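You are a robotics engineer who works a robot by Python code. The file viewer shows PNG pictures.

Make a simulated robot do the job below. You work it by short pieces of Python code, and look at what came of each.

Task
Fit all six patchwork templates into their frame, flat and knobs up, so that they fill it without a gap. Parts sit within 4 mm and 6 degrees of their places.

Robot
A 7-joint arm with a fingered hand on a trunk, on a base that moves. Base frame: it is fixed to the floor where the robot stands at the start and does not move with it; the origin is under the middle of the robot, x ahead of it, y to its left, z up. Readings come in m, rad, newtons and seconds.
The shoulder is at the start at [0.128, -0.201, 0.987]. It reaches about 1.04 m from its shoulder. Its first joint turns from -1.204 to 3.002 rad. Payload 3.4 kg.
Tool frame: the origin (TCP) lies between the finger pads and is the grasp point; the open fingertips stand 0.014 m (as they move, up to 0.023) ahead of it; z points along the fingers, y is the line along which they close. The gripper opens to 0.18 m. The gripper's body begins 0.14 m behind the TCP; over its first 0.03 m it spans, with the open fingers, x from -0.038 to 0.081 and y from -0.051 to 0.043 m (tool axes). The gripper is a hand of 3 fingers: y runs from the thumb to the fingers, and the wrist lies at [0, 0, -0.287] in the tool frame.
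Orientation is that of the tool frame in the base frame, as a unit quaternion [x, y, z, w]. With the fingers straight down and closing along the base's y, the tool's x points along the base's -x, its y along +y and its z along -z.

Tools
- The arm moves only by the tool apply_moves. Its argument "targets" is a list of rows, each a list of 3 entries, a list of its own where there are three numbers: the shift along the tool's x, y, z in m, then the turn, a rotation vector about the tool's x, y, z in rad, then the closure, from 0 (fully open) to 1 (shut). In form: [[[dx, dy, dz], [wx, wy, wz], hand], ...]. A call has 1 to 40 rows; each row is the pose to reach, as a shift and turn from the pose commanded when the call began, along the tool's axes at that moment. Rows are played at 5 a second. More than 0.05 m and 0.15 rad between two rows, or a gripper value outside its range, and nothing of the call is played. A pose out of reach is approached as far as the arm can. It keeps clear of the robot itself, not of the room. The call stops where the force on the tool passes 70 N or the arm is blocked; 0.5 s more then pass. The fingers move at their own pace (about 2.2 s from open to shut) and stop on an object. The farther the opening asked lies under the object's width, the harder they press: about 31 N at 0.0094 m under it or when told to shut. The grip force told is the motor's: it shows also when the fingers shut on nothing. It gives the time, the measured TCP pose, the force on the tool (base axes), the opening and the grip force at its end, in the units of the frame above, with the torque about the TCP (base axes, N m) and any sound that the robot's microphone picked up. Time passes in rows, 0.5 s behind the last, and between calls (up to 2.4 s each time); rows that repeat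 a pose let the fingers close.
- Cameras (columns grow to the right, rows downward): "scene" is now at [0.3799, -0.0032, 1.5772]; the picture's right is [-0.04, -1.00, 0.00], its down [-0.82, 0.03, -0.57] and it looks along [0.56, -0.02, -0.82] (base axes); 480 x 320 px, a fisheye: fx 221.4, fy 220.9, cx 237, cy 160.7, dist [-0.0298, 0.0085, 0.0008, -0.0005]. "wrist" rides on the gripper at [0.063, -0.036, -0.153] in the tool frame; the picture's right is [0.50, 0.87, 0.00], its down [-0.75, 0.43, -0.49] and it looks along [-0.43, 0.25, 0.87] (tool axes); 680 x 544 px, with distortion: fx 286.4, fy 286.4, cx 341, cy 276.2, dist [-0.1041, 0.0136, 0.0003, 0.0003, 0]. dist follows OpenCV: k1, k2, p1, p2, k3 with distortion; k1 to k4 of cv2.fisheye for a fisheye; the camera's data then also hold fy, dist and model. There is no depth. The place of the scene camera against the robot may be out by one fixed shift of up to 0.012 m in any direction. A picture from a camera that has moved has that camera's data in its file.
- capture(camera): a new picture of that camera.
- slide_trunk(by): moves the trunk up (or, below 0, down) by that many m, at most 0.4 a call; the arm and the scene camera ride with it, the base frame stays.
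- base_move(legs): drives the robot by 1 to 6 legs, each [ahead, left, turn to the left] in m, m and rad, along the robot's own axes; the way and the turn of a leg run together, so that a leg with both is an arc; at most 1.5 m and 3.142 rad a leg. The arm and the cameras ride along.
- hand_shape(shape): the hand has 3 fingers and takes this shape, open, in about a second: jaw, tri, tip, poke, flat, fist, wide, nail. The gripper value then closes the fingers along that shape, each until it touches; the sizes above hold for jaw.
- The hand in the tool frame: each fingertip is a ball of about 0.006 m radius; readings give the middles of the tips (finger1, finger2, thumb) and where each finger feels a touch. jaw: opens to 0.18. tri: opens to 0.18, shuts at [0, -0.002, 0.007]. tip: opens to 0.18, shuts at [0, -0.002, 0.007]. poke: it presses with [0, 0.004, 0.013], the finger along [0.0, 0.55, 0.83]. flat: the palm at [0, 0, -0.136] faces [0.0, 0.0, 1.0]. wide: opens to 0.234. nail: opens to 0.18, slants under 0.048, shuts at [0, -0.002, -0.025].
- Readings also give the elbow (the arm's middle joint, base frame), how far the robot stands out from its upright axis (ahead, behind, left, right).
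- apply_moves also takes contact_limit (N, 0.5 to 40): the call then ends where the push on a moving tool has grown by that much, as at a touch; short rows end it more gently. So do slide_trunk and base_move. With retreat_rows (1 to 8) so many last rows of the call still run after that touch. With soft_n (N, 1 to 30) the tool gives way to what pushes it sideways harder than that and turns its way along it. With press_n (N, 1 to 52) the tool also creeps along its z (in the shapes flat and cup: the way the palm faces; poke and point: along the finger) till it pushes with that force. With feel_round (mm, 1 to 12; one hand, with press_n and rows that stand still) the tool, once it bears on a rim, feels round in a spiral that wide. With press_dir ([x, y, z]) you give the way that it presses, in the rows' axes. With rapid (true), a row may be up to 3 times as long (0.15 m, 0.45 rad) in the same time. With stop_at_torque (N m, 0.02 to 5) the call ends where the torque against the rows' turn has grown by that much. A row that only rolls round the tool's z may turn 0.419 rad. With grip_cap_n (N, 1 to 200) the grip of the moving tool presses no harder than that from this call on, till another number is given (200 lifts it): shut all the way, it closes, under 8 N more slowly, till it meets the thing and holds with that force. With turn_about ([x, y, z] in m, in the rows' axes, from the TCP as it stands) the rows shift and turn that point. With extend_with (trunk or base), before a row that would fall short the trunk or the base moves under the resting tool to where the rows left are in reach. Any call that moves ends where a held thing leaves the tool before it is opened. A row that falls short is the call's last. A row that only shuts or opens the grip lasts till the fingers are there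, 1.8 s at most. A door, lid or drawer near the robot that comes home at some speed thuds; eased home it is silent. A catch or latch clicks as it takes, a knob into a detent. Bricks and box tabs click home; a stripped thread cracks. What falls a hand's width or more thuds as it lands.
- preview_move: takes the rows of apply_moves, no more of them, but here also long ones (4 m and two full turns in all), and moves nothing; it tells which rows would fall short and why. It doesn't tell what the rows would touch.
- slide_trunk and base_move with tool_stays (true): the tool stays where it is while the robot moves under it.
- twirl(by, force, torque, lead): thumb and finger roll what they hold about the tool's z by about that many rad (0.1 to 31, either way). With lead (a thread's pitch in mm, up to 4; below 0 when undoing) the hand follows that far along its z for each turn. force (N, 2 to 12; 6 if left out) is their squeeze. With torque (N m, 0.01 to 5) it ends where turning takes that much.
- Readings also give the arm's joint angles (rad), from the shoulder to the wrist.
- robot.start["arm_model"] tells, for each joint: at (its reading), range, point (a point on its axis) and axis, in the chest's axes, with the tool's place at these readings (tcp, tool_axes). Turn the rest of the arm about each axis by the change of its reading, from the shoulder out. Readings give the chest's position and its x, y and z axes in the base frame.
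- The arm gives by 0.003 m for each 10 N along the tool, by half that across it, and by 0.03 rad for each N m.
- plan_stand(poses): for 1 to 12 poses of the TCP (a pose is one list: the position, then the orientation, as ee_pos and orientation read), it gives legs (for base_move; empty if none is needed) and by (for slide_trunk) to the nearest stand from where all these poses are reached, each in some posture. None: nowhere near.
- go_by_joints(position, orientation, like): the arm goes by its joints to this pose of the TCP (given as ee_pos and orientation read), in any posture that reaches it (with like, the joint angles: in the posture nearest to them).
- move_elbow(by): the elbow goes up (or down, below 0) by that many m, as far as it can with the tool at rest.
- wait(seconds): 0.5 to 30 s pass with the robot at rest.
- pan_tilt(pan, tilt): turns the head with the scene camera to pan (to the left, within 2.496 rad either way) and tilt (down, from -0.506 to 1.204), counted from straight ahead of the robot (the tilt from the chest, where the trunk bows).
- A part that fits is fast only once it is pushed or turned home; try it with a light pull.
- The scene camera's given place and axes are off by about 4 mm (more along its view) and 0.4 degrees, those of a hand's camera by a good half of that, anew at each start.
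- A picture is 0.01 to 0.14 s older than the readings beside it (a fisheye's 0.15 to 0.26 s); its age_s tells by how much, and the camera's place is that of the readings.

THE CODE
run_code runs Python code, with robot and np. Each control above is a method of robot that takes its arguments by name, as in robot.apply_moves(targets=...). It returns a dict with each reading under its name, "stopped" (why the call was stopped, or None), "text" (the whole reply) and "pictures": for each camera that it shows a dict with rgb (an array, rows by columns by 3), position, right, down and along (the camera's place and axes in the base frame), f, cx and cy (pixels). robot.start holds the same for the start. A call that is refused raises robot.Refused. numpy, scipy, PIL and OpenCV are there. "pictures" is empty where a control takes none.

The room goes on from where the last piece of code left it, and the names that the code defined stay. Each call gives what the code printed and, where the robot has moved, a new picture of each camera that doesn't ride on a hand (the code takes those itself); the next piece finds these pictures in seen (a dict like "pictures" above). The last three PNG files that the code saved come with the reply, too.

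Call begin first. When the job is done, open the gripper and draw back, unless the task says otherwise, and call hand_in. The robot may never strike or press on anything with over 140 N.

Request:
begin()

```text
The code runs in /workdir/runs/start0.
time: 0.0
ee_pos: [0.2102, 0.2967, 1.0938]
orientation: [0.001, 1.0, 0.001, -0.001]
contact_force: [-0.1, -0.5, -0.4]
ft_torque: [0.01, 0.02, 0.01]
gripper_width: 0.1797
finger_force: 0.1
shape: jaw
fingertips: [[0.0825, 0.0479, 0.0073], [-0.0832, 0.0489, 0.0068], [0.0008, -0.0965, 0.0069]]
joint angles: [2.85, -0.412, -1.168, 1.112, -0.805, 1.852, -2.899]
elbow: [0.329, -0.0214, 1.2624]
trunk travel left (down, up): [-0.1, 0.442]
robot x, y, heading: [-0.0027, -0.0013, 0.001]
stands out: [0.416, 0.255, 0.357, 0.278]
chest position: [0.1136, 0.001, 0.9928]
chest axes: [[0.9299, 0.0, -0.3678], [0.0, 1.0, -0.0001], [0.3678, 0.0001, 0.9299]]
head pan, tilt: [-0.042, 0.965]
at 0 s; pictures: scene
```

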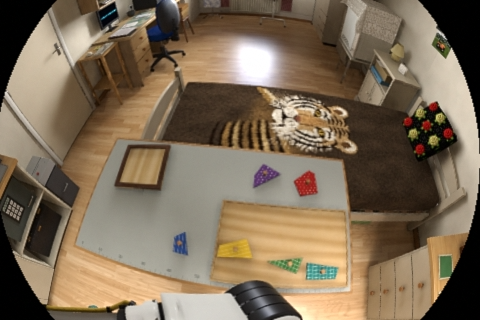

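```python
import numpy as np, cv2, json
from PIL import Image
s=robot.start
for k,v in s.items():
    if k not in('pictures',): print(k, ':', v)
p=s['pictures']['scene']
print({k:v for k,v in p.items() if k!='rgb'})
Image.fromarray(p['rgb']).resize((1440,960),Image.LANCZOS).save('s0.png')
w=robot.capture(camera='wrist')
print(w['text'])
pw=w['pictures']['wrist']
print({k:v for k,v in pw.items() if k!='rgb'})
Image.fromarray(pw['rgb']).save('w0.png')
```

```text
stopped : None
text : time: 0.0
ee_pos: [0.2102, 0.2967, 1.0938]
orientation: [0.001, 1.0, 0.001, -0.001]
contact_force: [-0.1, -0.5, -0.4]
ft_torque: [0.01, 0.02, 0.01]
gripper_width: 0.1797
finger_force: 0.1
shape: jaw
fingertips: [[0.0825, 0.0479, 0.0073], [-0.0832, 0.0489, 0.0068], [0.0008, -0.0965, 0.0069]]
joint angles: [2.85, -0.412, -1.168, 1.112, -0.805, 1.852, -2.899]
elbow: [0.329, -0.0214, 1.2624]
trunk travel left (down, up): [-0.1, 0.442]
robot x, y, heading: [-0.0027, -0.0013, 0.001]
stands out: [0.416, 0.255, 0.357, 0.278]
chest position: [0.1136, 0.001, 0.9928]
chest axes: [[0.9299, 0.0, -0.3678], [0.0, 1.0, -0.0001], [0.3678, 0.0001, 0.9299]]
head pan, tilt: [-0.042, 0.965]
time : 0.0
ee_pos : [0.2102, 0.2967, 1.0938]
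orientation : [0.001, 1.0, 0.001, -0.001]
contact_force : [-0.1, -0.5, -0.4]
ft_torque : [0.01, 0.02, 0.01]
gripper_width : 0.1797
finger_force : 0.1
shape : jaw
fingertips : [[0.0825, 0.0479, 0.0073], [-0.0832, 0.0489, 0.0068], [0.0008, -0.0965, 0.0069]]
joint angles : [2.85, -0.412, -1.168, 1.112, -0.805, 1.852, -2.899]
elbow : [0.329, -0.0214, 1.2624]
trunk travel left (down, up) : [-0.1, 0.442]
robot x, y, heading : [-0.0027, -0.0013, 0.001]
stands out : [0.416, 0.255, 0.357, 0.278]
chest position : [0.1136, 0.001, 0.9928]
chest axes : [[0.9299, 0.0, -0.3678], [0.0, 1.0, -0.0001], [0.3678, 0.0001, 0.9299]]
head pan, tilt : [-0.042, 0.965]
arm_model : {'at': [2.84942, -0.4119, -1.16745, 1.11195, -0.80512, 1.85127, -2.89969], 'range': [[-1.15192, 2.96706], [-0.40143, 2.56563], [-2.56563, 2.56563], [0.03491, 2.51327], [-2.86234, 2.86234], [-2.00713, 2.00713], [-3.00197, 3.00197]], 'point': [[0.0159, -0.1262, -0.0005], [0.0159, -0.2011, -0.0005], [0.046, -0.1549, 0.1009], [0.1007, -0.02, 0.3298], [0.0791, 0.0856, 0.3782], [-0.0571, 0.2951, 0.396], [-0.0367, 0.2951, 0.3449]], 'axis': [[0.0, -1.0, -0.0001], [0.9588, 0.0001, -0.2842], [0.2604, 0.4003, 0.8786], [-0.8371, -0.3597, 0.412], [-0.3159, 0.9329, 0.1727], [-0.9021, -0.2389, -0.3594], [0.37, 0.0006, -0.929]], 'slides': [False, False, False, False, False, False, False], 'tcp': [0.0492, 0.2953, 0.1292], 'tool_axes': [[-0.929, 0.0005, -0.37], [0.0003, 1.0, 0.0008], [0.37, 0.0006, -0.929]]}
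{'position': array([ 0.3799, -0.0032,  1.5772]), 'right': array([-4.250e-02, -9.991e-01,  3.000e-04]), 'down': array([-0.824 ,  0.0349, -0.5655]), 'along': array([ 0.565 , -0.0243, -0.8247]), 'f': 221.4, 'cx': 237.0, 'cy': 160.7, 'fy': 220.9, 'dist': array([-0.0298,  0.0085,  0.0008, -0.0005]), 'model': 'fisheye', 'age_s': 0.201}
taken
{'position': array([0.1462, 0.2594, 1.2477]), 'right': array([-0.4997,  0.8662,  0.0017]), 'down': array([0.7552, 0.4348, 0.4905]), 'along': array([ 0.4241,  0.2464, -0.8714]), 'f': 286.4, 'cx': 341.0, 'cy': 276.2, 'fy': 286.4, 'dist': array([-0.1041,  0.0136,  0.0003,  0.0003,  0.    ]), 'model': 'radial', 'age_s': 0.032}
at 0 s; pictures: s0.png, w0.png
```

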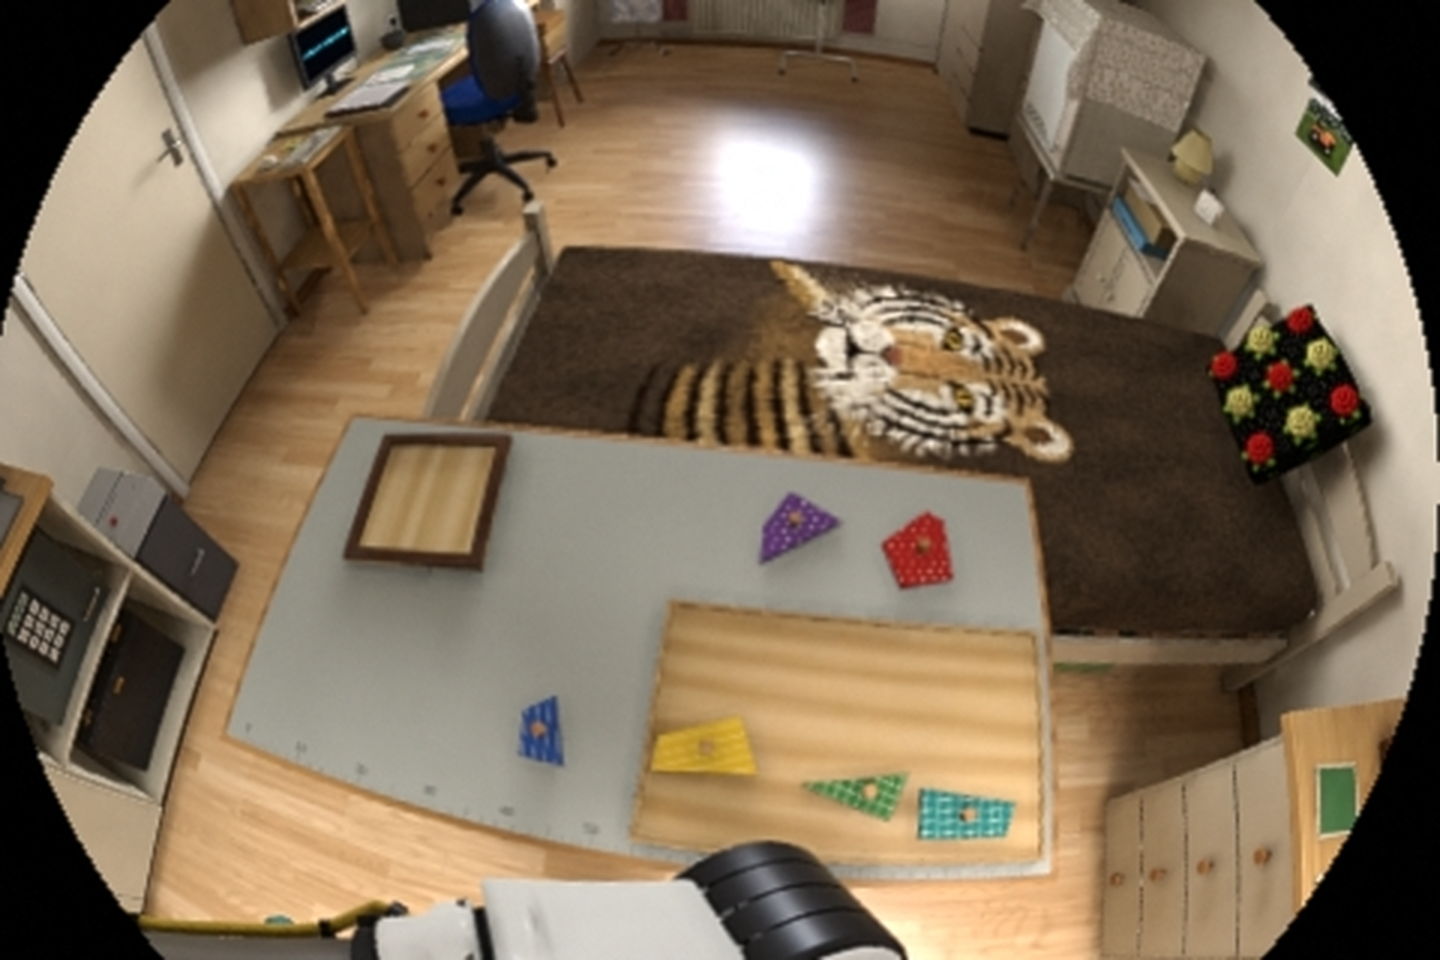

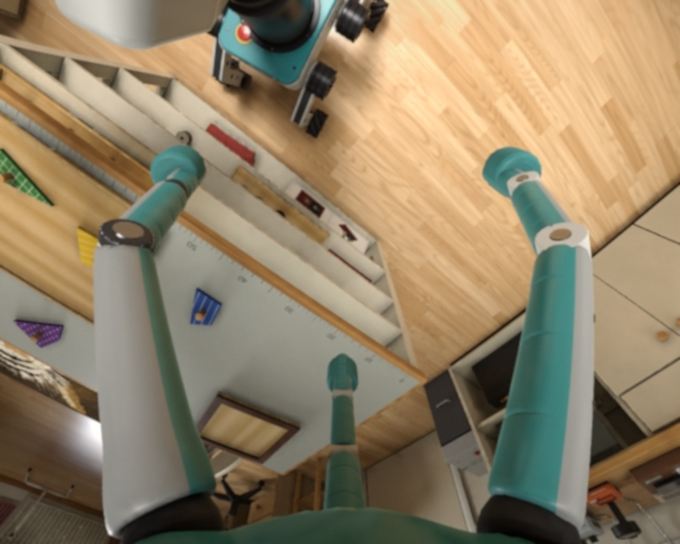

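```python
from scipy.spatial.transform import Rotation as Rot
def camR(p): return np.array([p['right'],p['down'],p['along']]).T
def Kof(p): return np.array([[p['f'],0,p['cx']],[0,p.get('fy',p['f']),p['cy']],[0,0,1.]])
def rays(p,uv):
    uv=np.array(uv,float).reshape(-1,1,2)
    if p['model']=='fisheye':
        n=cv2.fisheye.undistortPoints(uv,Kof(p),np.array(p['dist'],float))
    else:
        n=cv2.undistortPointsIter(uv,Kof(p),np.array(p['dist'],float),None,None,(3,100,1e-10))
    n=n.reshape(-1,2); d=np.c_[n,np.ones(len(n))]@camR(p).T
    return d/np.linalg.norm(d,axis=1)[:,None]
def proj(p,X):
    X=np.array(X,float).reshape(-1,3); c=(X-p['position'])@camR(p)
    x=c[:,0]/c[:,2]; y=c[:,1]/c[:,2]; d=p['dist']
    if p['model']=='fisheye':
        r=np.hypot(c[:,0],c[:,1]); th=np.arctan2(r,c[:,2]); td=th*(1+d[0]*th**2+d[1]*th**4+d[2]*th**6+d[3]*th**8)
        xd=td*c[:,0]/np.maximum(r,1e-12); yd=td*c[:,1]/np.maximum(r,1e-12)
    else:
        r2=x*x+y*y; k=1+d[0]*r2+d[1]*r2*r2+d[4]*r2**3
        xd=x*k+2*d[2]*x*y+d[3]*(r2+2*x*x); yd=y*k+d[2]*(r2+2*y*y)+2*d[3]*x*y
        bad=(c[:,2]<=0)|(r2>4.5); xd[bad]=-100; yd[bad]=-100
    return np.c_[p['f']*xd+p['cx'],p.get('fy',p['f'])*yd+p['cy']]
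def onplane(p,uv,z):
    d=rays(p,uv); t=(z-p['position'][2])/d[:,2]
    return p['position']+d*t[:,None]
def tri(obs):
    A=np.zeros((3,3));b=np.zeros(3)
    L=[]
    for p,uv in obs:
        d=rays(p,[uv])[0]; M=np.eye(3)-np.outer(d,d); A+=M; b+=M@p['position']; L.append((M,p['position']))
    X=np.linalg.solve(A,b)
    return X,[float(np.linalg.norm(M@(X-o))) for M,o in L]
def ortho(p,z,x0,x1,y0,y1,res=0.001):
    # image up = +x, left = +y
    xs=np.arange(x1,x0,-res); ys=np.arange(y1,y0,-res)
    XX,YY=np.meshgrid(xs,ys,indexing='ij')
    uv=proj(p,np.c_[XX.ravel(),YY.ravel(),np.full(XX.size,z)]).astype(np.float32)
    return cv2.remap(p['rgb'],uv[:,0].reshape(XX.shape),uv[:,1].reshape(XX.shape),cv2.INTER_CUBIC)
p0=s['pictures']['scene']
print(tri([(p0,(179.6,243)),(pw,(201,314))]))
print(tri([(p0,(264.7,172.3)),(pw,(38,336))]))
print(tri([(p0,(75,245.5)),(pw,(425,379))]))
print(tri([(p0,(114.5,186)),(pw,(299,428))]))
print(tri([(p0,(160.5,189)),(pw,(219,394))]))
```

```text
(array([0.5553522 , 0.19056574, 0.82345179]), [0.0004486522908700635, 0.0004486522908700073])
(array([ 0.83607846, -0.13690285,  0.81853728]), [0.002765067357151072, 0.0027650673571510158])
(array([0.50558095, 0.68927117, 0.79507637]), [0.004591133174392758, 0.004591133174393])
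(array([0.78608223, 0.506318  , 0.82469009]), [0.0006350726393640452, 0.0006350726393642253])
(array([0.77848574, 0.28978645, 0.81373069]), [0.0017262061523263235, 0.0017262061523262175])
at 0 s; pictures: none, as the robot has not moved
```

```python
im=ortho(p0,0.805,0.3,1.15,-0.65,0.8,0.001)
im=im.copy()
for x in np.arange(0.3,1.15,0.1):
    r=int((1.15-x)*1000); cv2.line(im,(0,r),(1449,r),(255,255,255),1); cv2.putText(im,'%.1f'%x,(2,r-2),0,0.5,(255,0,0),1)
for y in np.arange(-0.6,0.8,0.1):
    c=int((0.8-y)*1000); cv2.line(im,(c,0),(c,849),(255,255,255),1); cv2.putText(im,'%.1f'%y,(c+2,14),0,0.5,(255,0,0),1)
Image.fromarray(im).save('o0.png')
```

```text
at 0 s; pictures: o0.png
```

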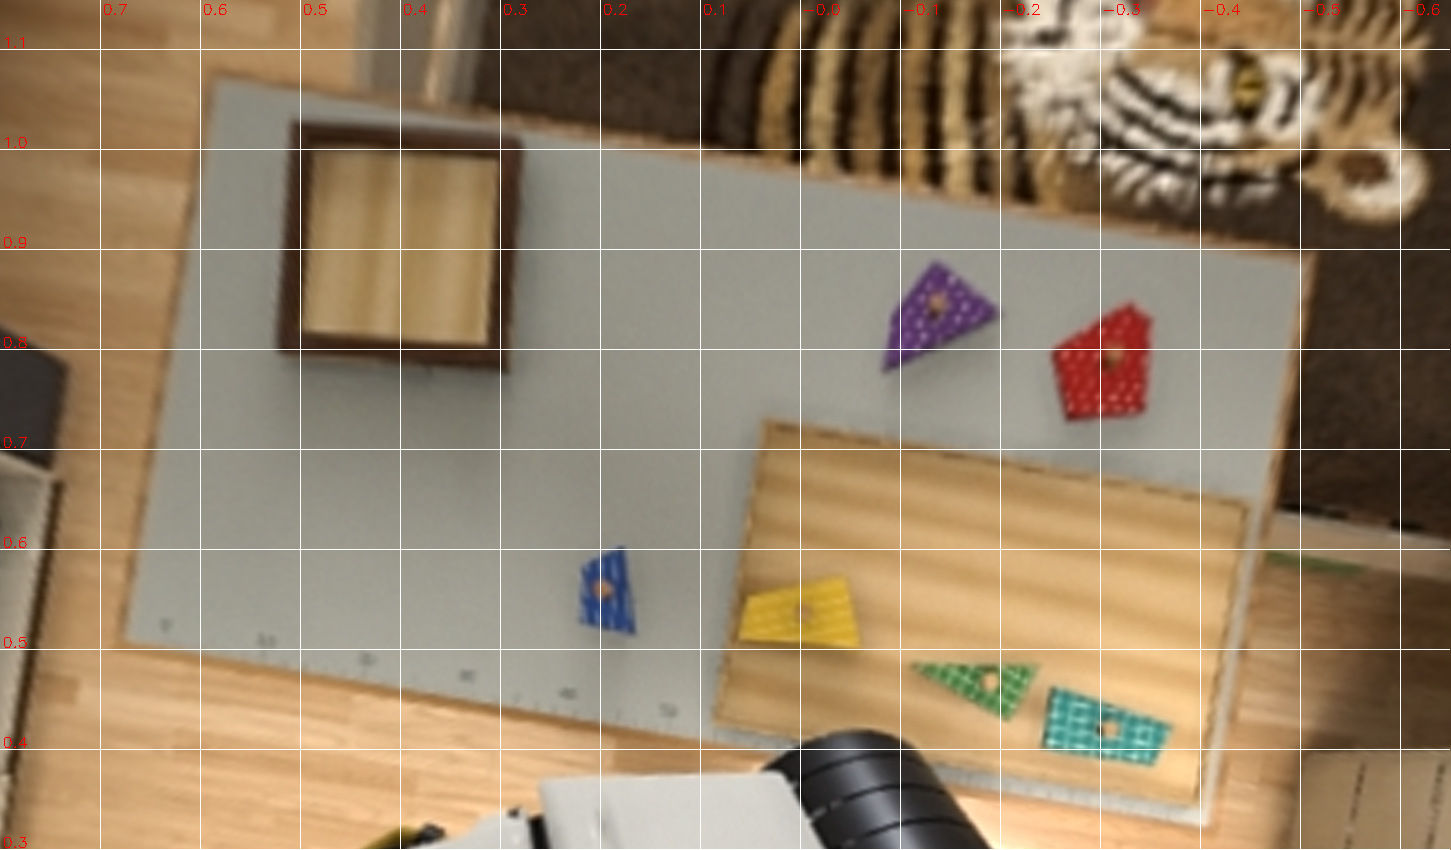

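```python
def qdown(yaw=0):
    R=Rot.from_euler('z',yaw)*Rot.from_quat([0,1,0,0]); return R.as_quat().tolist()
for name,P in dict(frame=[0.9,0.4,0.83],frameh=[0.9,0.4,0.95],purple=[0.84,-0.137,0.83],red=[0.79,-0.31,0.83],blue=[0.555,0.19,0.83],yel=[0.53,0,0.83],green=[0.46,-0.19,0.83],teal=[0.42,-0.31,0.83]).items():
    r=robot.plan_stand(poses=[P+qdown(0)]); print(name,r['text'])
ims=[]
for pan,tilt in [(1.2,1.0),(-1.3,1.0),(2.4,1.0),(0,1.2)]:
    r=robot.pan_tilt(pan=pan,tilt=tilt)
    c=robot.capture(camera='scene')['pictures']['scene']; ims.append(c)
Image.fromarray(np.vstack([np.hstack([i['rgb'] for i in ims[:2]]),np.hstack([i['rgb'] for i in ims[2:]])])).resize((1920,1280),Image.LANCZOS).save('a.png')
print(r['text'])
```

```text
frame legs: [[0.15, 0.525, 0.0], [0.0, 0.0, 0.262]]
by: 0.0
frameh legs: [[0.15, 0.6, 0.0], [0.0, 0.0, 0.524]]
by: 0.0
purple legs: [[0.075, 0.075, 0.0], [0.0, 0.0, 0.262]]
by: 0.0
red legs: [[0.075, -0.075, 0.0]]
by: 0.0
blue legs: []
by: 0.0
yel legs: []
by: 0.0
green legs: []
by: 0.0
teal legs: []
by: 0.0
time: 10.6
ee_pos: [0.2103, 0.2969, 1.094]
orientation: [0.001, 1.0, 0.001, -0.002]
contact_force: [0.3, -0.4, 0.4]
ft_torque: [0.04, 0.0, -0.04]
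gripper_width: 0.1797
finger_force: 0.0
shape: jaw
fingertips: [[0.0825, 0.0479, 0.0073], [-0.0832, 0.0489, 0.0068], [0.0008, -0.0965, 0.0069]]
joint angles: [2.848, -0.412, -1.168, 1.11, -0.805, 1.852, -2.901]
elbow: [0.329, -0.0214, 1.2624]
trunk travel left (down, up): [-0.1, 0.442]
robot x, y, heading: [-0.0027, -0.0013, 0.001]
stands out: [0.416, 0.255, 0.358, 0.278]
chest position: [0.1137, 0.001, 0.9928]
chest axes: [[0.9299, 0.0, -0.3679], [0.0, 1.0, -0.0001], [0.3679, 0.0001, 0.9299]]
head pan, tilt: [0.0, 1.203]
at 11 s; pictures: scene, a.png
```

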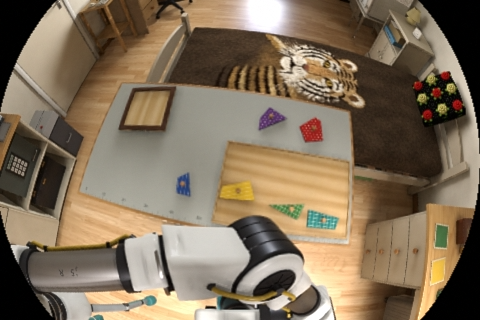

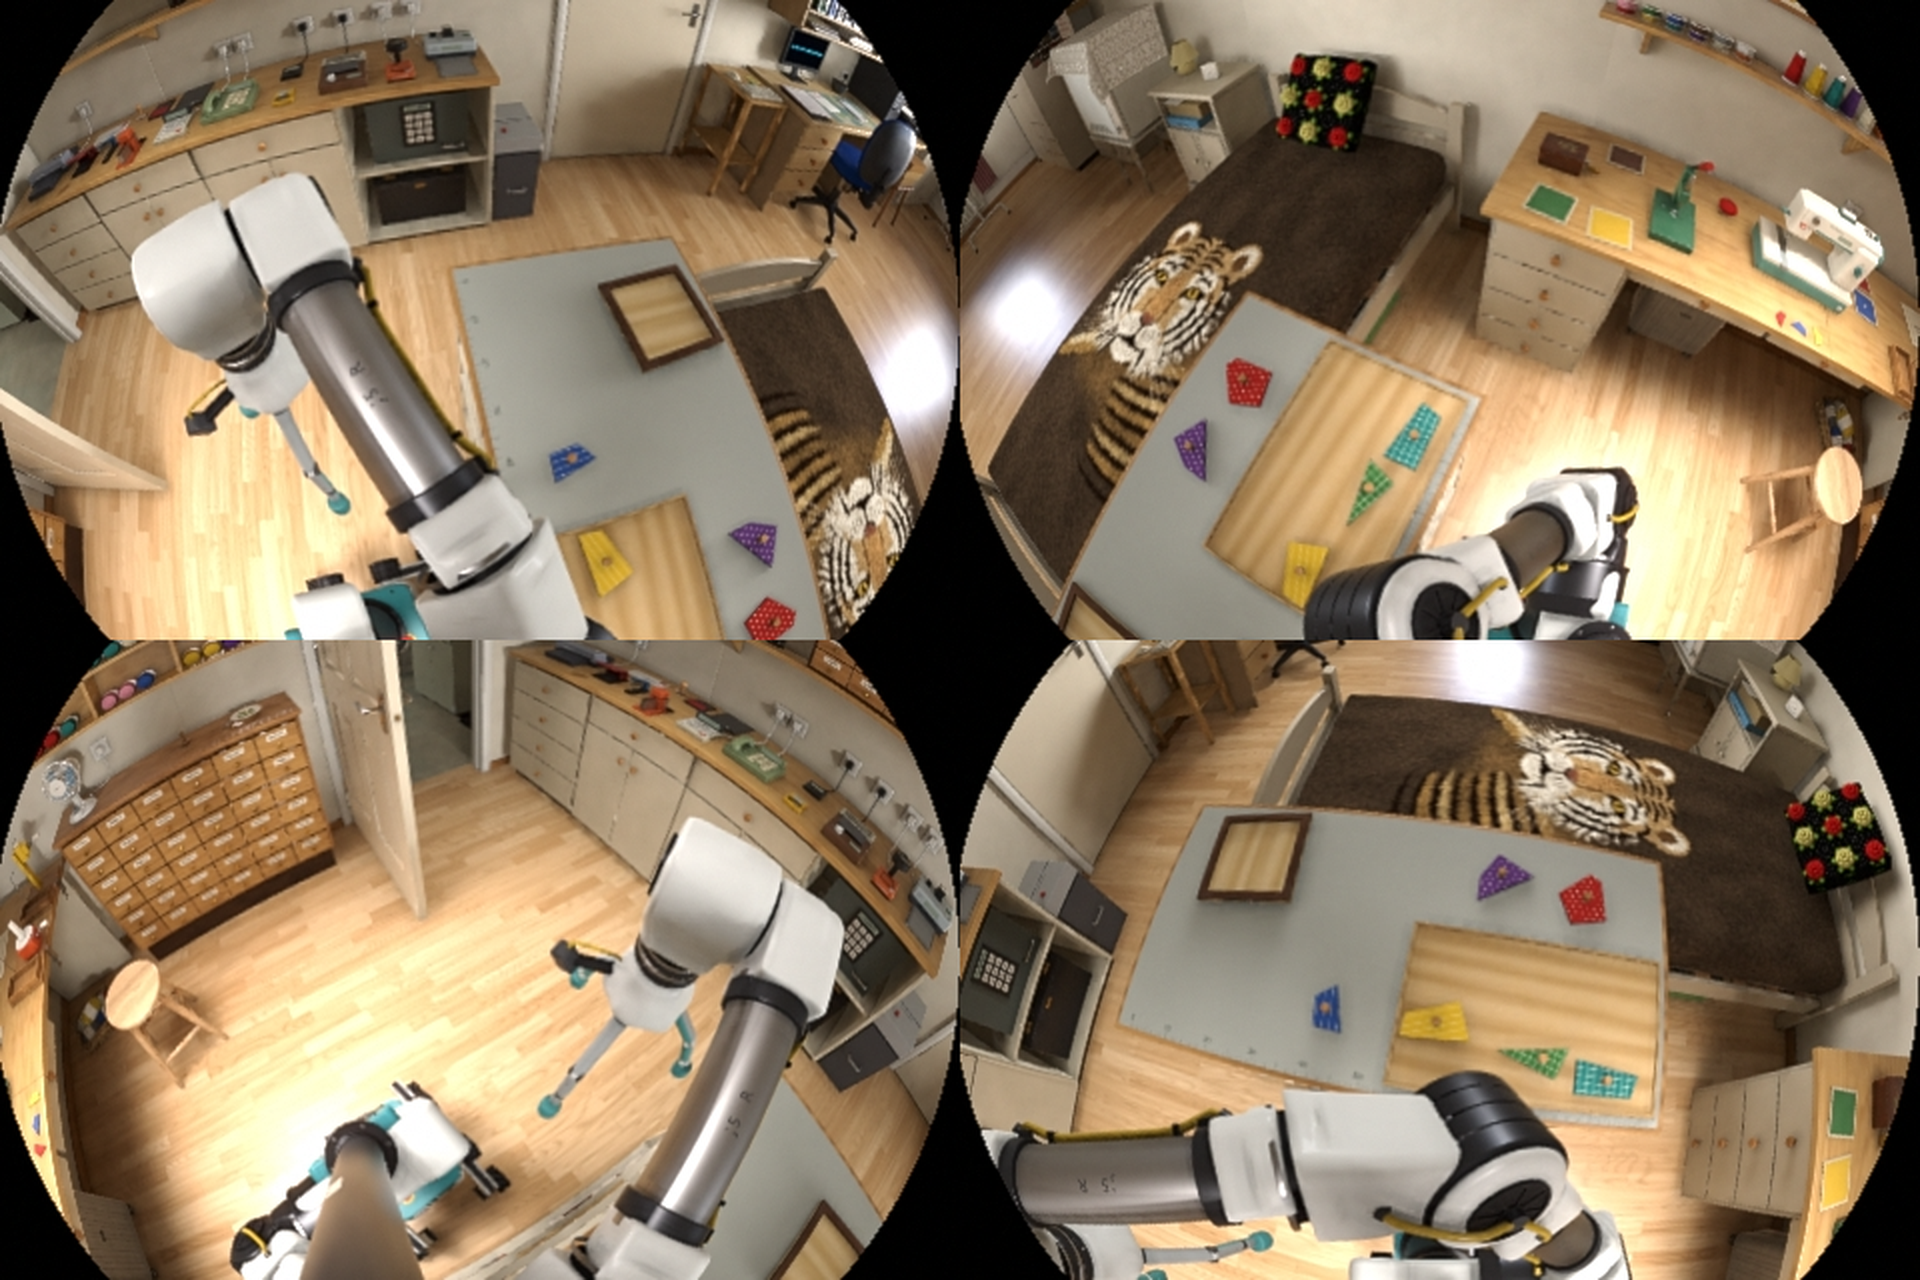

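```python
from scipy.optimize import least_squares
AM=s['arm_model']; q_at=np.array(AM['at']); Qr=np.array(AM['range']); Pt=np.array(AM['point']); Ax=np.array(AM['axis']); Ax/=np.linalg.norm(Ax,axis=1)[:,None]
T0=np.eye(4); T0[:3,:3]=np.array(AM['tool_axes']).T; T0[:3,3]=AM['tcp']
def fk_chest(q,pts=False):
    T=np.eye(4); P=[]
    for i in range(7):
        P.append(T[:3,:3]@Pt[i]+T[:3,3])
        R=Rot.from_rotvec(Ax[i]*(q[i]-q_at[i])).as_matrix(); M=np.eye(4); M[:3,:3]=R; M[:3,3]=Pt[i]-R@Pt[i]; T=T@M
    return (T@T0,np.array(P)) if pts else T@T0
def chestT(r):
    T=np.eye(4); T[:3,:3]=np.array(r['chest axes']).T; T[:3,3]=r['chest position']; return T
def poseT(r):
    T=np.eye(4); T[:3,:3]=Rot.from_quat(r['orientation']).as_matrix(); T[:3,3]=r['ee_pos']; return T
def mkT(pos,yaw,tilt=None):
    T=np.eye(4); R=Rot.from_quat(qdown(yaw))
    if tilt is not None: R=R*Rot.from_rotvec(tilt)
    T[:3,:3]=R.as_matrix(); T[:3,3]=pos; return T
def yawof(T): 
    return np.arctan2(-T[1,0],-T[0,0])
def ik(Tc,T,q0,w=0.02):
    Tt=np.linalg.inv(Tc)@T
    def f(q):
        F=fk_chest(q); return np.r_[(F[:3,3]-Tt[:3,3])*10,Rot.from_matrix(F[:3,:3]@Tt[:3,:3].T).as_rotvec()*3,w*(q-q0)]
    o=least_squares(f,np.clip(q0,Qr[:,0]+.06,Qr[:,1]-.06),bounds=(Qr[:,0]+.05,Qr[:,1]-.05))
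    return o.x,np.linalg.norm(o.fun[:3])/10,np.linalg.norm(o.fun[3:6])/3
last=r
print(chestT(r)@fk_chest(r['joint angles']))
Tc=chestT(r)
rng=np.random.default_rng(0)
for P in ([0.5,-0.1,0.92],[0.75,-0.2,0.92]):
  for k in range(10):
    q0=rng.uniform(Qr[:,0],Qr[:,1])*0.7
    q,e,e2=ik(Tc,mkT(P,0),q0,0.005)
    F,PP=fk_chest(q,True)
    if e<0.002: print(P,np.round(q,2),round(e,4),round(e2,3),np.round(Tc[:3,:3]@PP[3]+Tc[:3,3],3))
```

```text
[[-1.00000238e+00  9.15392261e-04  4.46018371e-04  2.07606162e-01]
 [ 8.04130053e-04  9.99999784e-01  6.00139120e-04  2.96483541e-01]
 [-4.45819500e-04  6.25759927e-04 -1.00000262e+00  1.09500256e+00]
 [ 0.00000000e+00  0.00000000e+00  0.00000000e+00  1.00000000e+00]]
[0.5, -0.1, 0.92] [ 2.92  0.65 -2.22  1.9  -0.86  1.41  2.51] 0.0 0.0 [ 0.326 -0.411  1.242]
[0.5, -0.1, 0.92] [-0.18  2.52  0.87  1.9  -0.83  1.38  2.48] 0.0 0.0 [ 0.318 -0.406  1.253]
[0.5, -0.1, 0.92] [-0.19  2.51  0.87  1.9  -0.83  1.38  2.49] 0.0 0.0 [ 0.319 -0.406  1.252]
[0.5, -0.1, 0.92] [-0.18  2.52  0.87  1.9  -0.83  1.38  2.48] 0.0 0.0 [ 0.318 -0.406  1.253]
[0.5, -0.1, 0.92] [-0.18  2.52  0.87  1.9  -0.83  1.38  2.48] 0.0 0.0 [ 0.318 -0.406  1.253]
[0.5, -0.1, 0.92] [ 2.13  0.71 -1.07  2.22  2.09 -1.96  0.08] 0.0 0.0 [ 0.431 -0.429  1.059]
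[0.75, -0.2, 0.92] [ 2.17  0.57 -1.33  1.37  1.69 -1.96 -0.72] 0.0 0.0 [ 0.459 -0.38   1.07 ]
[0.75, -0.2, 0.92] [ 2.74 -0.35  2.39  1.29  0.72  1.43  1.02] 0.0 0.0 [ 0.402 -0.088  1.235]
[0.75, -0.2, 0.92] [ 2.74 -0.35  2.39  1.29  0.72  1.43  1.02] 0.0 0.0 [ 0.402 -0.088  1.235]
[0.75, -0.2, 0.92] [ 2.17  0.57 -1.33  1.37  1.69 -1.96 -0.72] 0.0 0.0 [ 0.459 -0.38   1.07 ]
[0.75, -0.2, 0.92] [ 2.67  0.4  -2.52  1.01 -0.71  1.51  1.82] 0.0 0.0 [ 0.417 -0.333  1.206]
at 11 s; pictures: none, as the robot has not moved
```

```python
state={'hand':0.0,'cmd':None}
def rows_to(Tfrom,Tto,hand,step=0.04,rstep=0.12,hold=0,hand0=None):
    D=np.linalg.inv(Tfrom)@Tto; d=D[:3,3]; w=Rot.from_matrix(D[:3,:3]).as_rotvec()
    n=max(1,int(np.ceil(max(np.linalg.norm(d)/step,np.linalg.norm(w)/rstep))))
    rows=[[(d*(i/n)).tolist(),(w*(i/n)).tolist(),hand] for i in range(1,n+1)]
    return rows+[rows[-1]]*hold
def brief(r):
    T=poseT(r)
    print('t',r['time'],'pos',r['ee_pos'],'yaw %.1f'%np.degrees(yawof(T)),'tilt',np.round(T[:2,2],3),'F',r['contact_force'],'w',r['gripper_width'],'ff',r['finger_force'],'q',np.round(r['joint angles'],2).tolist(),'stop',r['stopped'])
rows=rows_to(poseT(last),mkT([0.50,0.15,1.05],0),0.0)
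print(robot.preview_move(targets=rows)['text'])
```

```text
would fall short: row 5, 6, 7, 8, 9 (row 5: joint 6, 7 at its end (1 is at the shoulder); short by 0.013 m and 0.0 rad; another posture of the arm reaches the last pose; with extend_with the robot looks for a place from which the rows are in reach)
fingertips at the last pose, as now bent (base frame): [[0.417, 0.197, 1.044], [0.583, 0.197, 1.045], [0.5, 0.053, 1.045]]
at 11 s; pictures: scene
```

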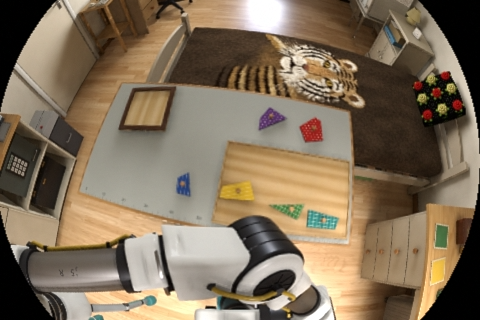

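```python
def ik_margin(Tc,T,q0,wm=0.03):
    Tt=np.linalg.inv(Tc)@T; mid=Qr.mean(1); half=(Qr[:,1]-Qr[:,0])/2
    def f(q):
        F=fk_chest(q); z=((q-mid)/half)[:6]
        return np.r_[(F[:3,3]-Tt[:3,3])*30,Rot.from_matrix(F[:3,:3]@Tt[:3,:3].T).as_rotvec()*10,wm*z**3*3]
    o=least_squares(f,np.clip(q0,Qr[:,0]+.06,Qr[:,1]-.06),bounds=(Qr[:,0]+.03,Qr[:,1]-.03))
    return o.x,np.linalg.norm(o.fun[:3])/30,np.linalg.norm(o.fun[3:6])/10
for P in ([0.5,0.0,1.0],[0.55,-0.2,0.83],[0.75,-0.2,0.83],[0.75,-0.2,0.95]):
  seenq=[]
  for k in range(16):
    q0=rng.uniform(Qr[:,0],Qr[:,1])*0.8
    q,e,e2=ik_margin(Tc,mkT(P,0),q0)
    F,PP=fk_chest(q,True)
    if e<0.002 and e2<0.01 and not any(np.abs(q-x).max()<0.1 for x in seenq):
        seenq.append(q); print(P,np.round(q,2),'elbow',np.round(Tc[:3,:3]@PP[3]+Tc[:3,3],3))
```

```text
[0.5, 0.0, 1.0] [ 2.57  0.45 -1.6   1.62 -0.99  1.78  2.8 ] elbow [ 0.421 -0.337  1.197]
[0.55, -0.2, 0.83] [ 2.3   1.   -1.58  2.24  1.9  -1.68 -0.31] elbow [ 0.35  -0.505  1.068]
[0.55, -0.2, 0.83] [-0.38  2.28  0.85  1.88 -1.11  1.39  2.36] elbow [ 0.329 -0.476  1.168]
[0.55, -0.2, 0.83] [ 2.29  0.96 -1.68  1.86 -1.33  1.69  2.47] elbow [ 0.36  -0.498  1.067]
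[0.75, -0.2, 0.83] [ 2.25  0.63 -1.69  1.49  1.81 -1.65 -0.72] elbow [ 0.444 -0.402  1.081]
[0.75, -0.2, 0.83] [ 2.68 -0.37  2.45  1.43  0.77  1.23  0.97] elbow [ 0.417 -0.079  1.213]
[0.75, -0.2, 0.83] [ 2.24  0.6  -1.77  1.08 -1.34  1.66  2.04] elbow [ 0.451 -0.391  1.079]
[0.75, -0.2, 0.83] [-0.78  2.54  1.27  1.48  1.92 -1.55 -0.75] elbow [ 0.437 -0.394  1.114]
[0.75, -0.2, 0.95] [ 2.42  0.5  -1.84  0.89 -1.23  1.81  1.94] elbow [ 0.445 -0.359  1.141]
[0.75, -0.2, 0.95] [ 2.43  0.54 -1.71  1.29  1.94 -1.8  -0.8 ] elbow [ 0.436 -0.37   1.146]
[0.75, -0.2, 0.95] [ 2.73 -0.37  2.3   1.24  0.77  1.52  1.  ] elbow [ 0.403 -0.083  1.232]
at 11 s; pictures: none, as the robot has not moved
```

```python
r=robot.slide_trunk(by=0.15); print(r['text']); last=r
Tc=chestT(r)
for P in ([0.5,0.0,1.05],[0.45,-0.3,0.83],[0.55,-0.2,0.83],[0.75,-0.2,0.83],[0.8,-0.2,0.83],[0.75,-0.2,0.95]):
  seenq=[]
  for q0 in ([2.3,0.9,-1.6,2,1.9,-1.7,-0.3],[2.3,0.9,-1.6,2,-1.3,1.7,2.3]):
    q,e,e2=ik_margin(Tc,mkT(P,0),np.array(q0))
    F,PP=fk_chest(q,True)
    print(P,np.round(q,2),round(e,4),'elbow',np.round(Tc[:3,:3]@PP[3]+Tc[:3,3],3))
```

```text
time: 13.1
ee_pos: [0.211, 0.2948, 1.243]
orientation: [0.001, 1.0, 0.002, -0.002]
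contact_force: [0.1, -0.7, -0.6]
ft_torque: [0.03, -0.02, 0.05]
gripper_width: 0.1797
finger_force: 0.0
shape: jaw
fingertips: [[0.0825, 0.0479, 0.0073], [-0.0832, 0.0489, 0.0068], [0.0008, -0.0965, 0.0069]]
joint angles: [2.457, -0.408, -1.152, 1.042, -0.972, 1.936, -2.995]
elbow: [0.2942, -0.0195, 1.3873]
trunk travel left (down, up): [-0.25, 0.292]
robot x, y, heading: [-0.0027, -0.0013, 0.001]
stands out: [0.381, 0.256, 0.352, 0.278]
chest position: [0.0403, 0.0006, 1.1442]
chest axes: [[0.992, 0.0, -0.126], [0.0, 1.0, -0.0001], [0.126, 0.0001, 0.992]]
head pan, tilt: [0.0, 1.203]
[0.5, 0.0, 1.05] [ 2.21  0.46 -1.61  1.94  2.07 -1.58 -0.1 ] 0.0 elbow [ 0.369 -0.343  1.317]
[0.5, 0.0, 1.05] [ 2.21  0.43 -1.78  1.58 -1.1   1.59  2.67] 0.0 elbow [ 0.374 -0.334  1.316]
[0.45, -0.3, 0.83] [ 1.6   1.3  -1.55  2.36  1.51 -1.54 -0.51] 0.0 elbow [ 0.191 -0.562  1.13 ]
[0.45, -0.3, 0.83] [ 1.65  1.26 -1.59  1.97 -1.6   1.52  2.28] 0.0 elbow [ 0.203 -0.557  1.135]
[0.55, -0.2, 0.83] [ 1.74  0.91 -1.7   2.07  1.56 -1.48 -0.41] 0.0 elbow [ 0.318 -0.484  1.151]
[0.55, -0.2, 0.83] [ 1.76  0.88 -1.72  1.67 -1.54  1.46  2.36] 0.0 elbow [ 0.326 -0.476  1.154]
[0.75, -0.2, 0.83] [ 1.7   0.47 -1.65  1.16  1.6  -1.5  -0.89] 0.0 elbow [ 0.413 -0.348  1.14 ]
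[0.75, -0.2, 0.83] [ 1.7   0.43 -1.69  0.72 -1.48  1.5   1.85] 0.0 elbow [ 0.419 -0.332  1.14 ]
[0.8, -0.2, 0.83] [ 1.65  0.25 -1.55  0.69  1.54 -1.55 -1.13] 0.0 elbow [ 0.437 -0.263  1.127]
[0.8, -0.2, 0.83] [ 1.65  0.12 -1.28  0.08 -1.86  1.55  1.52] 0.0012 elbow [ 0.442 -0.218  1.134]
[0.75, -0.2, 0.95] [ 1.91  0.45 -1.71  1.11  1.76 -1.62 -0.92] 0.0 elbow [ 0.409 -0.339  1.214]
[0.75, -0.2, 0.95] [ 1.89  0.41 -1.77  0.67 -1.37  1.64  1.83] 0.0 elbow [ 0.416 -0.323  1.207]
at 13 s; pictures: scene
```

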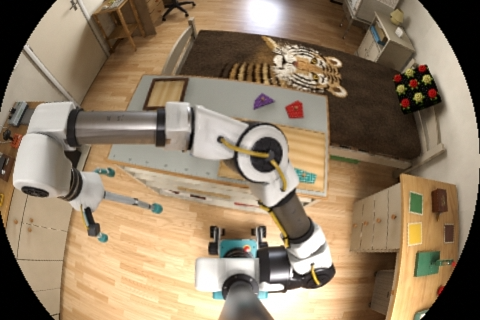

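```python
try:
    r=robot.go_by_joints(position=[0.48,0.05,1.15],orientation=qdown(0),like=[2.3,0.4,-1.6,1.85,2.15,-1.7,-0.1]); print(r['text']); last=r
except robot.Refused as e: print('refused',e)
```

```text
time: 19.8
ee_pos: [0.4818, 0.0479, 1.1492]
orientation: [0.001, 1.0, 0.001, 0.0]
contact_force: [-0.2, -0.5, -0.4]
ft_torque: [-0.01, -0.05, 0.0]
gripper_width: 0.1797
finger_force: 0.2
shape: jaw
fingertips: [[0.0825, 0.0479, 0.0073], [-0.0832, 0.0489, 0.0068], [0.0008, -0.0965, 0.0069]]
joint angles: [2.372, 0.309, -1.553, 1.731, 2.246, -1.679, -0.105]
elbow: [0.3504, -0.2864, 1.3807]
trunk travel left (down, up): [-0.25, 0.292]
robot x, y, heading: [-0.0027, -0.0013, 0.001]
stands out: [0.574, 0.255, 0.238, 0.35]
chest position: [0.0407, -0.0023, 1.1447]
chest axes: [[0.9922, 0.0003, -0.1249], [0.0, 1.0, 0.0024], [0.1249, -0.0024, 0.9922]]
head pan, tilt: [0.0, 1.203]
at 20 s; pictures: scene
```

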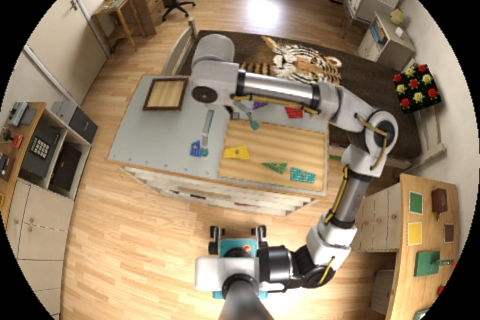

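```python
import pickle
shots=[]
def goto(T,hand=None,step=0.04,rstep=0.12,hold=1,quiet=False,**kw):
    global last
    if hand is not None: state['hand']=hand
    rows=rows_to(poseT(last),T,state['hand'],step,rstep,hold)
    assert len(rows)<=40,len(rows)
    last=robot.apply_moves(targets=rows,**kw)
    if not quiet: brief(last)
    return last
def snap(tag,cam='wrist'):
    c=robot.capture(camera=cam)['pictures'][cam]; c=dict(c); c['tag']=tag; c['r']={k:v for k,v in last.items() if k not in('pictures','text')}
    shots.append(c); return c
def save(im,name,sc=1):
    im=Image.fromarray(np.ascontiguousarray(im))
    if sc!=1: im=im.resize((int(im.width*sc),int(im.height*sc)),Image.LANCZOS)
    im.save(name)
goto(mkT([0.53,0.17,0.95],0)); a=snap('blue')
goto(mkT([0.52,0.0,0.95],0)); b=snap('yellow')
save(a['rgb'],'a.png',2); save(b['rgb'],'b.png',2)
```

```text
t 21.8 pos [0.5279, 0.1713, 0.952] yaw -0.1 tilt [0. 0.] F [0.0, 0.2, -0.5] w 0.1797 ff 0.2 q [2.12, 0.01, -1.75, 1.61, 1.99, -1.39, -0.04] stop None
t 23.4 pos [0.5207, 0.0014, 0.9496] yaw 0.1 tilt [0.002 0.004] F [0.2, -0.1, -1.2] w 0.1797 ff 0.1 q [2.17, 0.43, -1.82, 1.99, 1.95, -1.37, -0.1] stop None
at 23 s; pictures: scene, a.png, b.png
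```

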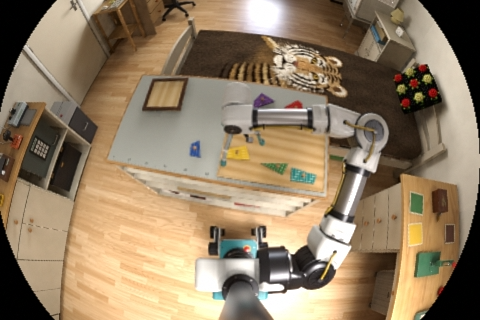

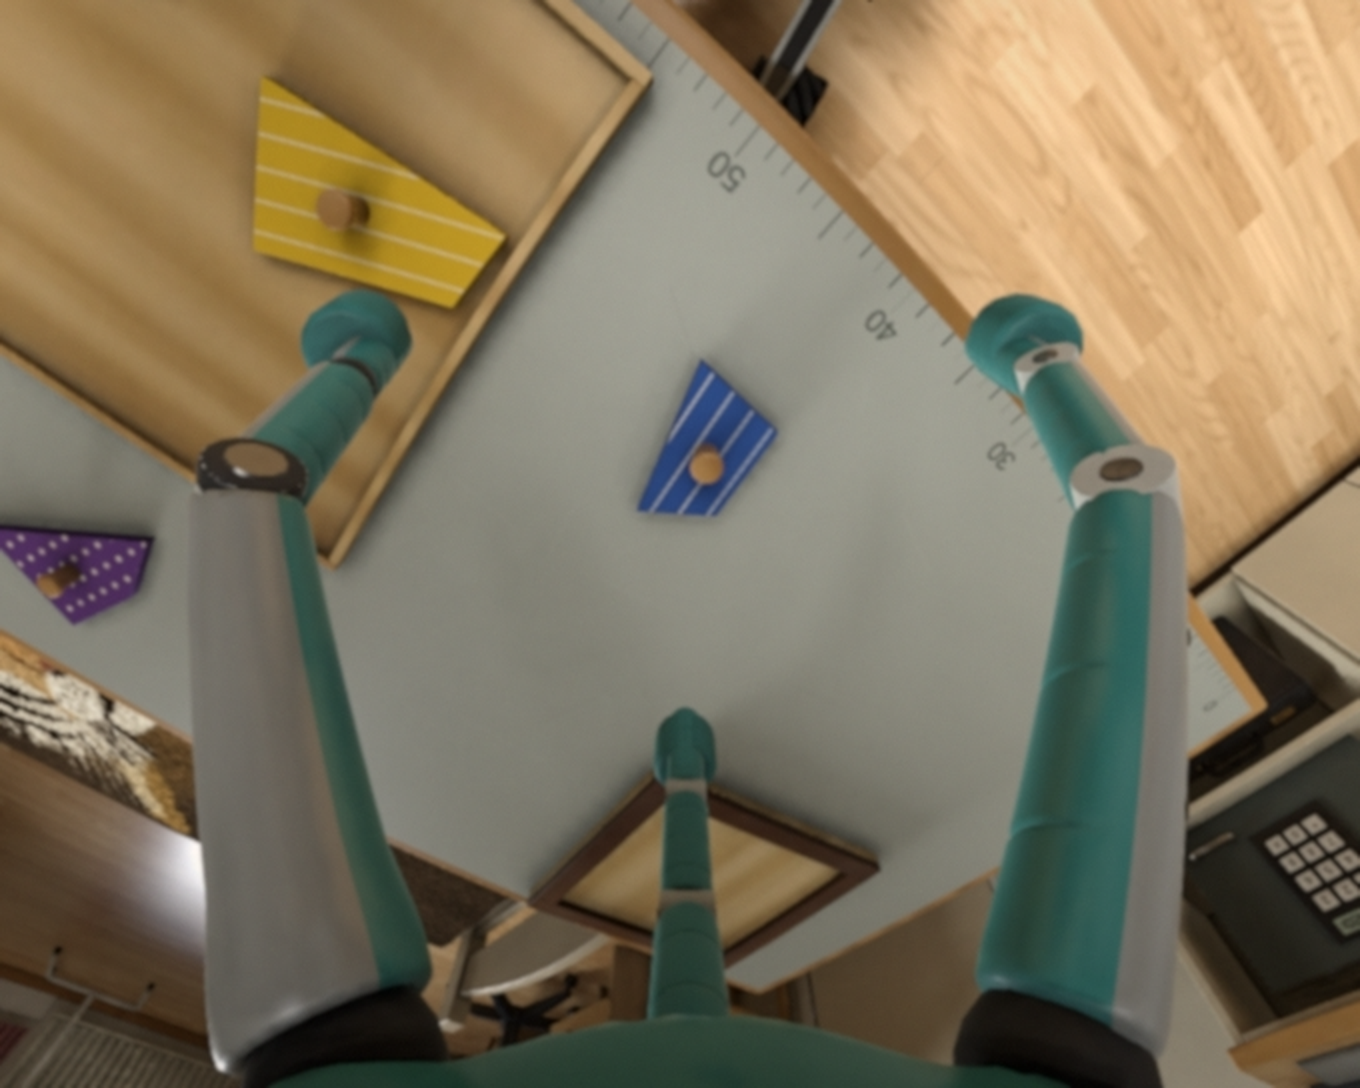

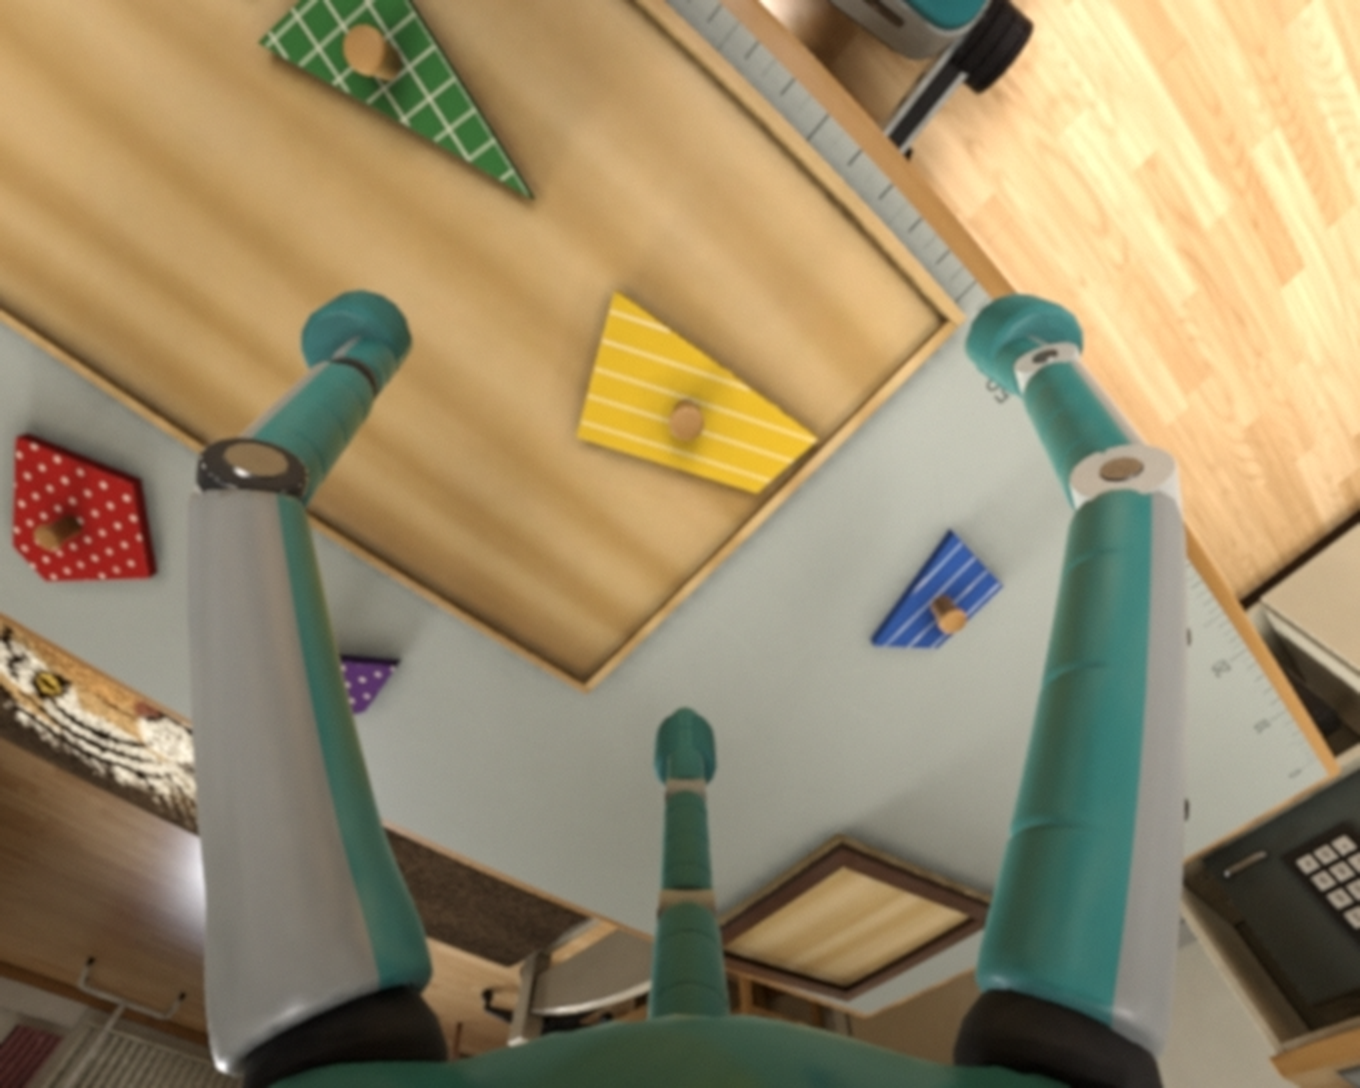

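```python
def settle(t=0.5):
    global last
    last=robot.wait(seconds=t); return last
def look(T,tag):
    goto(T,hold=2,quiet=True); settle(); c=snap(tag); brief(last); return c
approx=dict(blue=(0.555,0.19),yellow=(0.532,-0.003),green=(0.463,-0.185),teal=(0.418,-0.303),purple=(0.836,-0.137),red=(0.787,-0.31))
shots.clear()
for name,yaws in [('blue',[0,60,130]),('yellow',[130,60,-20]),('green',[-20,50,120]),('teal',[120,50,-20])]:
    for y in yaws:
        k=np.array(approx[name]); Tt=mkT([k[0],k[1],0.91],np.radians(y))
        # put the piece a bit toward the camera side
        Tt[:3,3]-=Tt[:3,:3]@np.array([0.02,-0.012,0])
        look(Tt,name)
def sheet(cs,name,ncol=3,sc=1):
    ims=[c['rgb'] if isinstance(c,dict) else c for c in cs]
    while len(ims)%ncol: ims.append(np.zeros_like(ims[0]))
    save(np.vstack([np.hstack(ims[i:i+ncol]) for i in range(0,len(ims),ncol)]),name,sc)
sheet(shots[:6],'a.png'); sheet(shots[6:12],'b.png')
```

```text
t 25.9 pos [0.5741, 0.2013, 0.9079] yaw -0.1 tilt [-0.004 -0.004] F [0.3, -0.4, 0.6] w 0.1797 ff 0.0 q [2.07, -0.11, -1.8, 1.39, 1.97, -1.4, -0.15] stop None
t 28.9 pos [0.5549, 0.2125, 0.9089] yaw 60.1 tilt [-0.002 -0.001] F [0.4, -0.1, -0.1] w 0.1797 ff 0.0 q [1.98, -0.1, -1.69, 1.44, 1.86, -1.46, -1.12] stop None
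t 32.2 pos [0.532, 0.1973, 0.9117] yaw 129.9 tilt [-0.001 -0.002] F [0.4, -0.3, -0.2] w 0.1797 ff 0.1 q [1.94, -0.03, -1.61, 1.57, 1.79, -1.53, -2.25] stop None
t 34.6 pos [0.5117, 0.0052, 0.9097] yaw 129.9 tilt [ 0.001 -0.003] F [0.4, 0.9, -0.4] w 0.1797 ff 0.1 q [1.96, 0.47, -1.63, 2.06, 1.79, -1.52, -2.26] stop None
t 37.9 pos [0.5314, 0.0193, 0.9107] yaw 60.3 tilt [0.002 0.001] F [0.3, 0.4, -0.1] w 0.1797 ff 0.0 q [2.01, 0.41, -1.7, 1.97, 1.82, -1.46, -1.1] stop None
t 41.5 pos [0.5547, 0.0027, 0.9091] yaw -19.9 tilt [0.005 0.003] F [0.7, -1.2, 0.4] w 0.1797 ff 0.1 q [2.02, 0.42, -1.82, 1.9, 1.82, -1.37, 0.2] stop None
t 43.7 pos [0.4858, -0.1804, 0.9099] yaw -19.9 tilt [-0.002 -0.002] F [1.6, -0.2, -0.1] w 0.1797 ff 0.1 q [2.14, 0.92, -1.89, 2.28, 1.79, -1.44, 0.08] stop None
t 46.9 pos [0.4659, -0.1616, 0.9107] yaw 49.8 tilt [-0.003  0.005] F [-0.5, -1.0, -1.1] w 0.1797 ff 0.1 q [2.1, 0.92, -1.81, 2.34, 1.8, -1.47, -1.06] stop None
t 50.1 pos [0.4421, -0.1754, 0.9095] yaw 119.8 tilt [-0.002 -0.003] F [-0.1, -0.8, -0.9] w 0.1797 ff 0.0 q [1.96, 0.98, -1.71, 2.4, 1.74, -1.52, -2.25] stop None
t 52.0 pos [0.3983, -0.2905, 0.9093] yaw 120.4 tilt [-0.002  0.001] F [0.2, 0.4, 0.2] w 0.1797 ff 0.0 q [1.96, 1.36, -1.68, 2.51, 1.73, -1.62, -2.51] stop None
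t 55.3 pos [0.4233, -0.281, 0.9106] yaw 50.1 tilt [ 0.004 -0.005] F [-0.5, -0.3, 0.4] w 0.1797 ff 0.1 q [1.99, 1.28, -1.73, 2.45, 1.72, -1.6, -1.28] stop None
t 58.6 pos [0.4384, -0.2977, 0.9093] yaw -20.1 tilt [-0.001  0.004] F [0.2, -0.2, 0.6] w 0.1797 ff 0.1 q [1.92, 1.29, -1.7, 2.38, 1.7, -1.6, -0.13] stop None
at 59 s; pictures: scene
```

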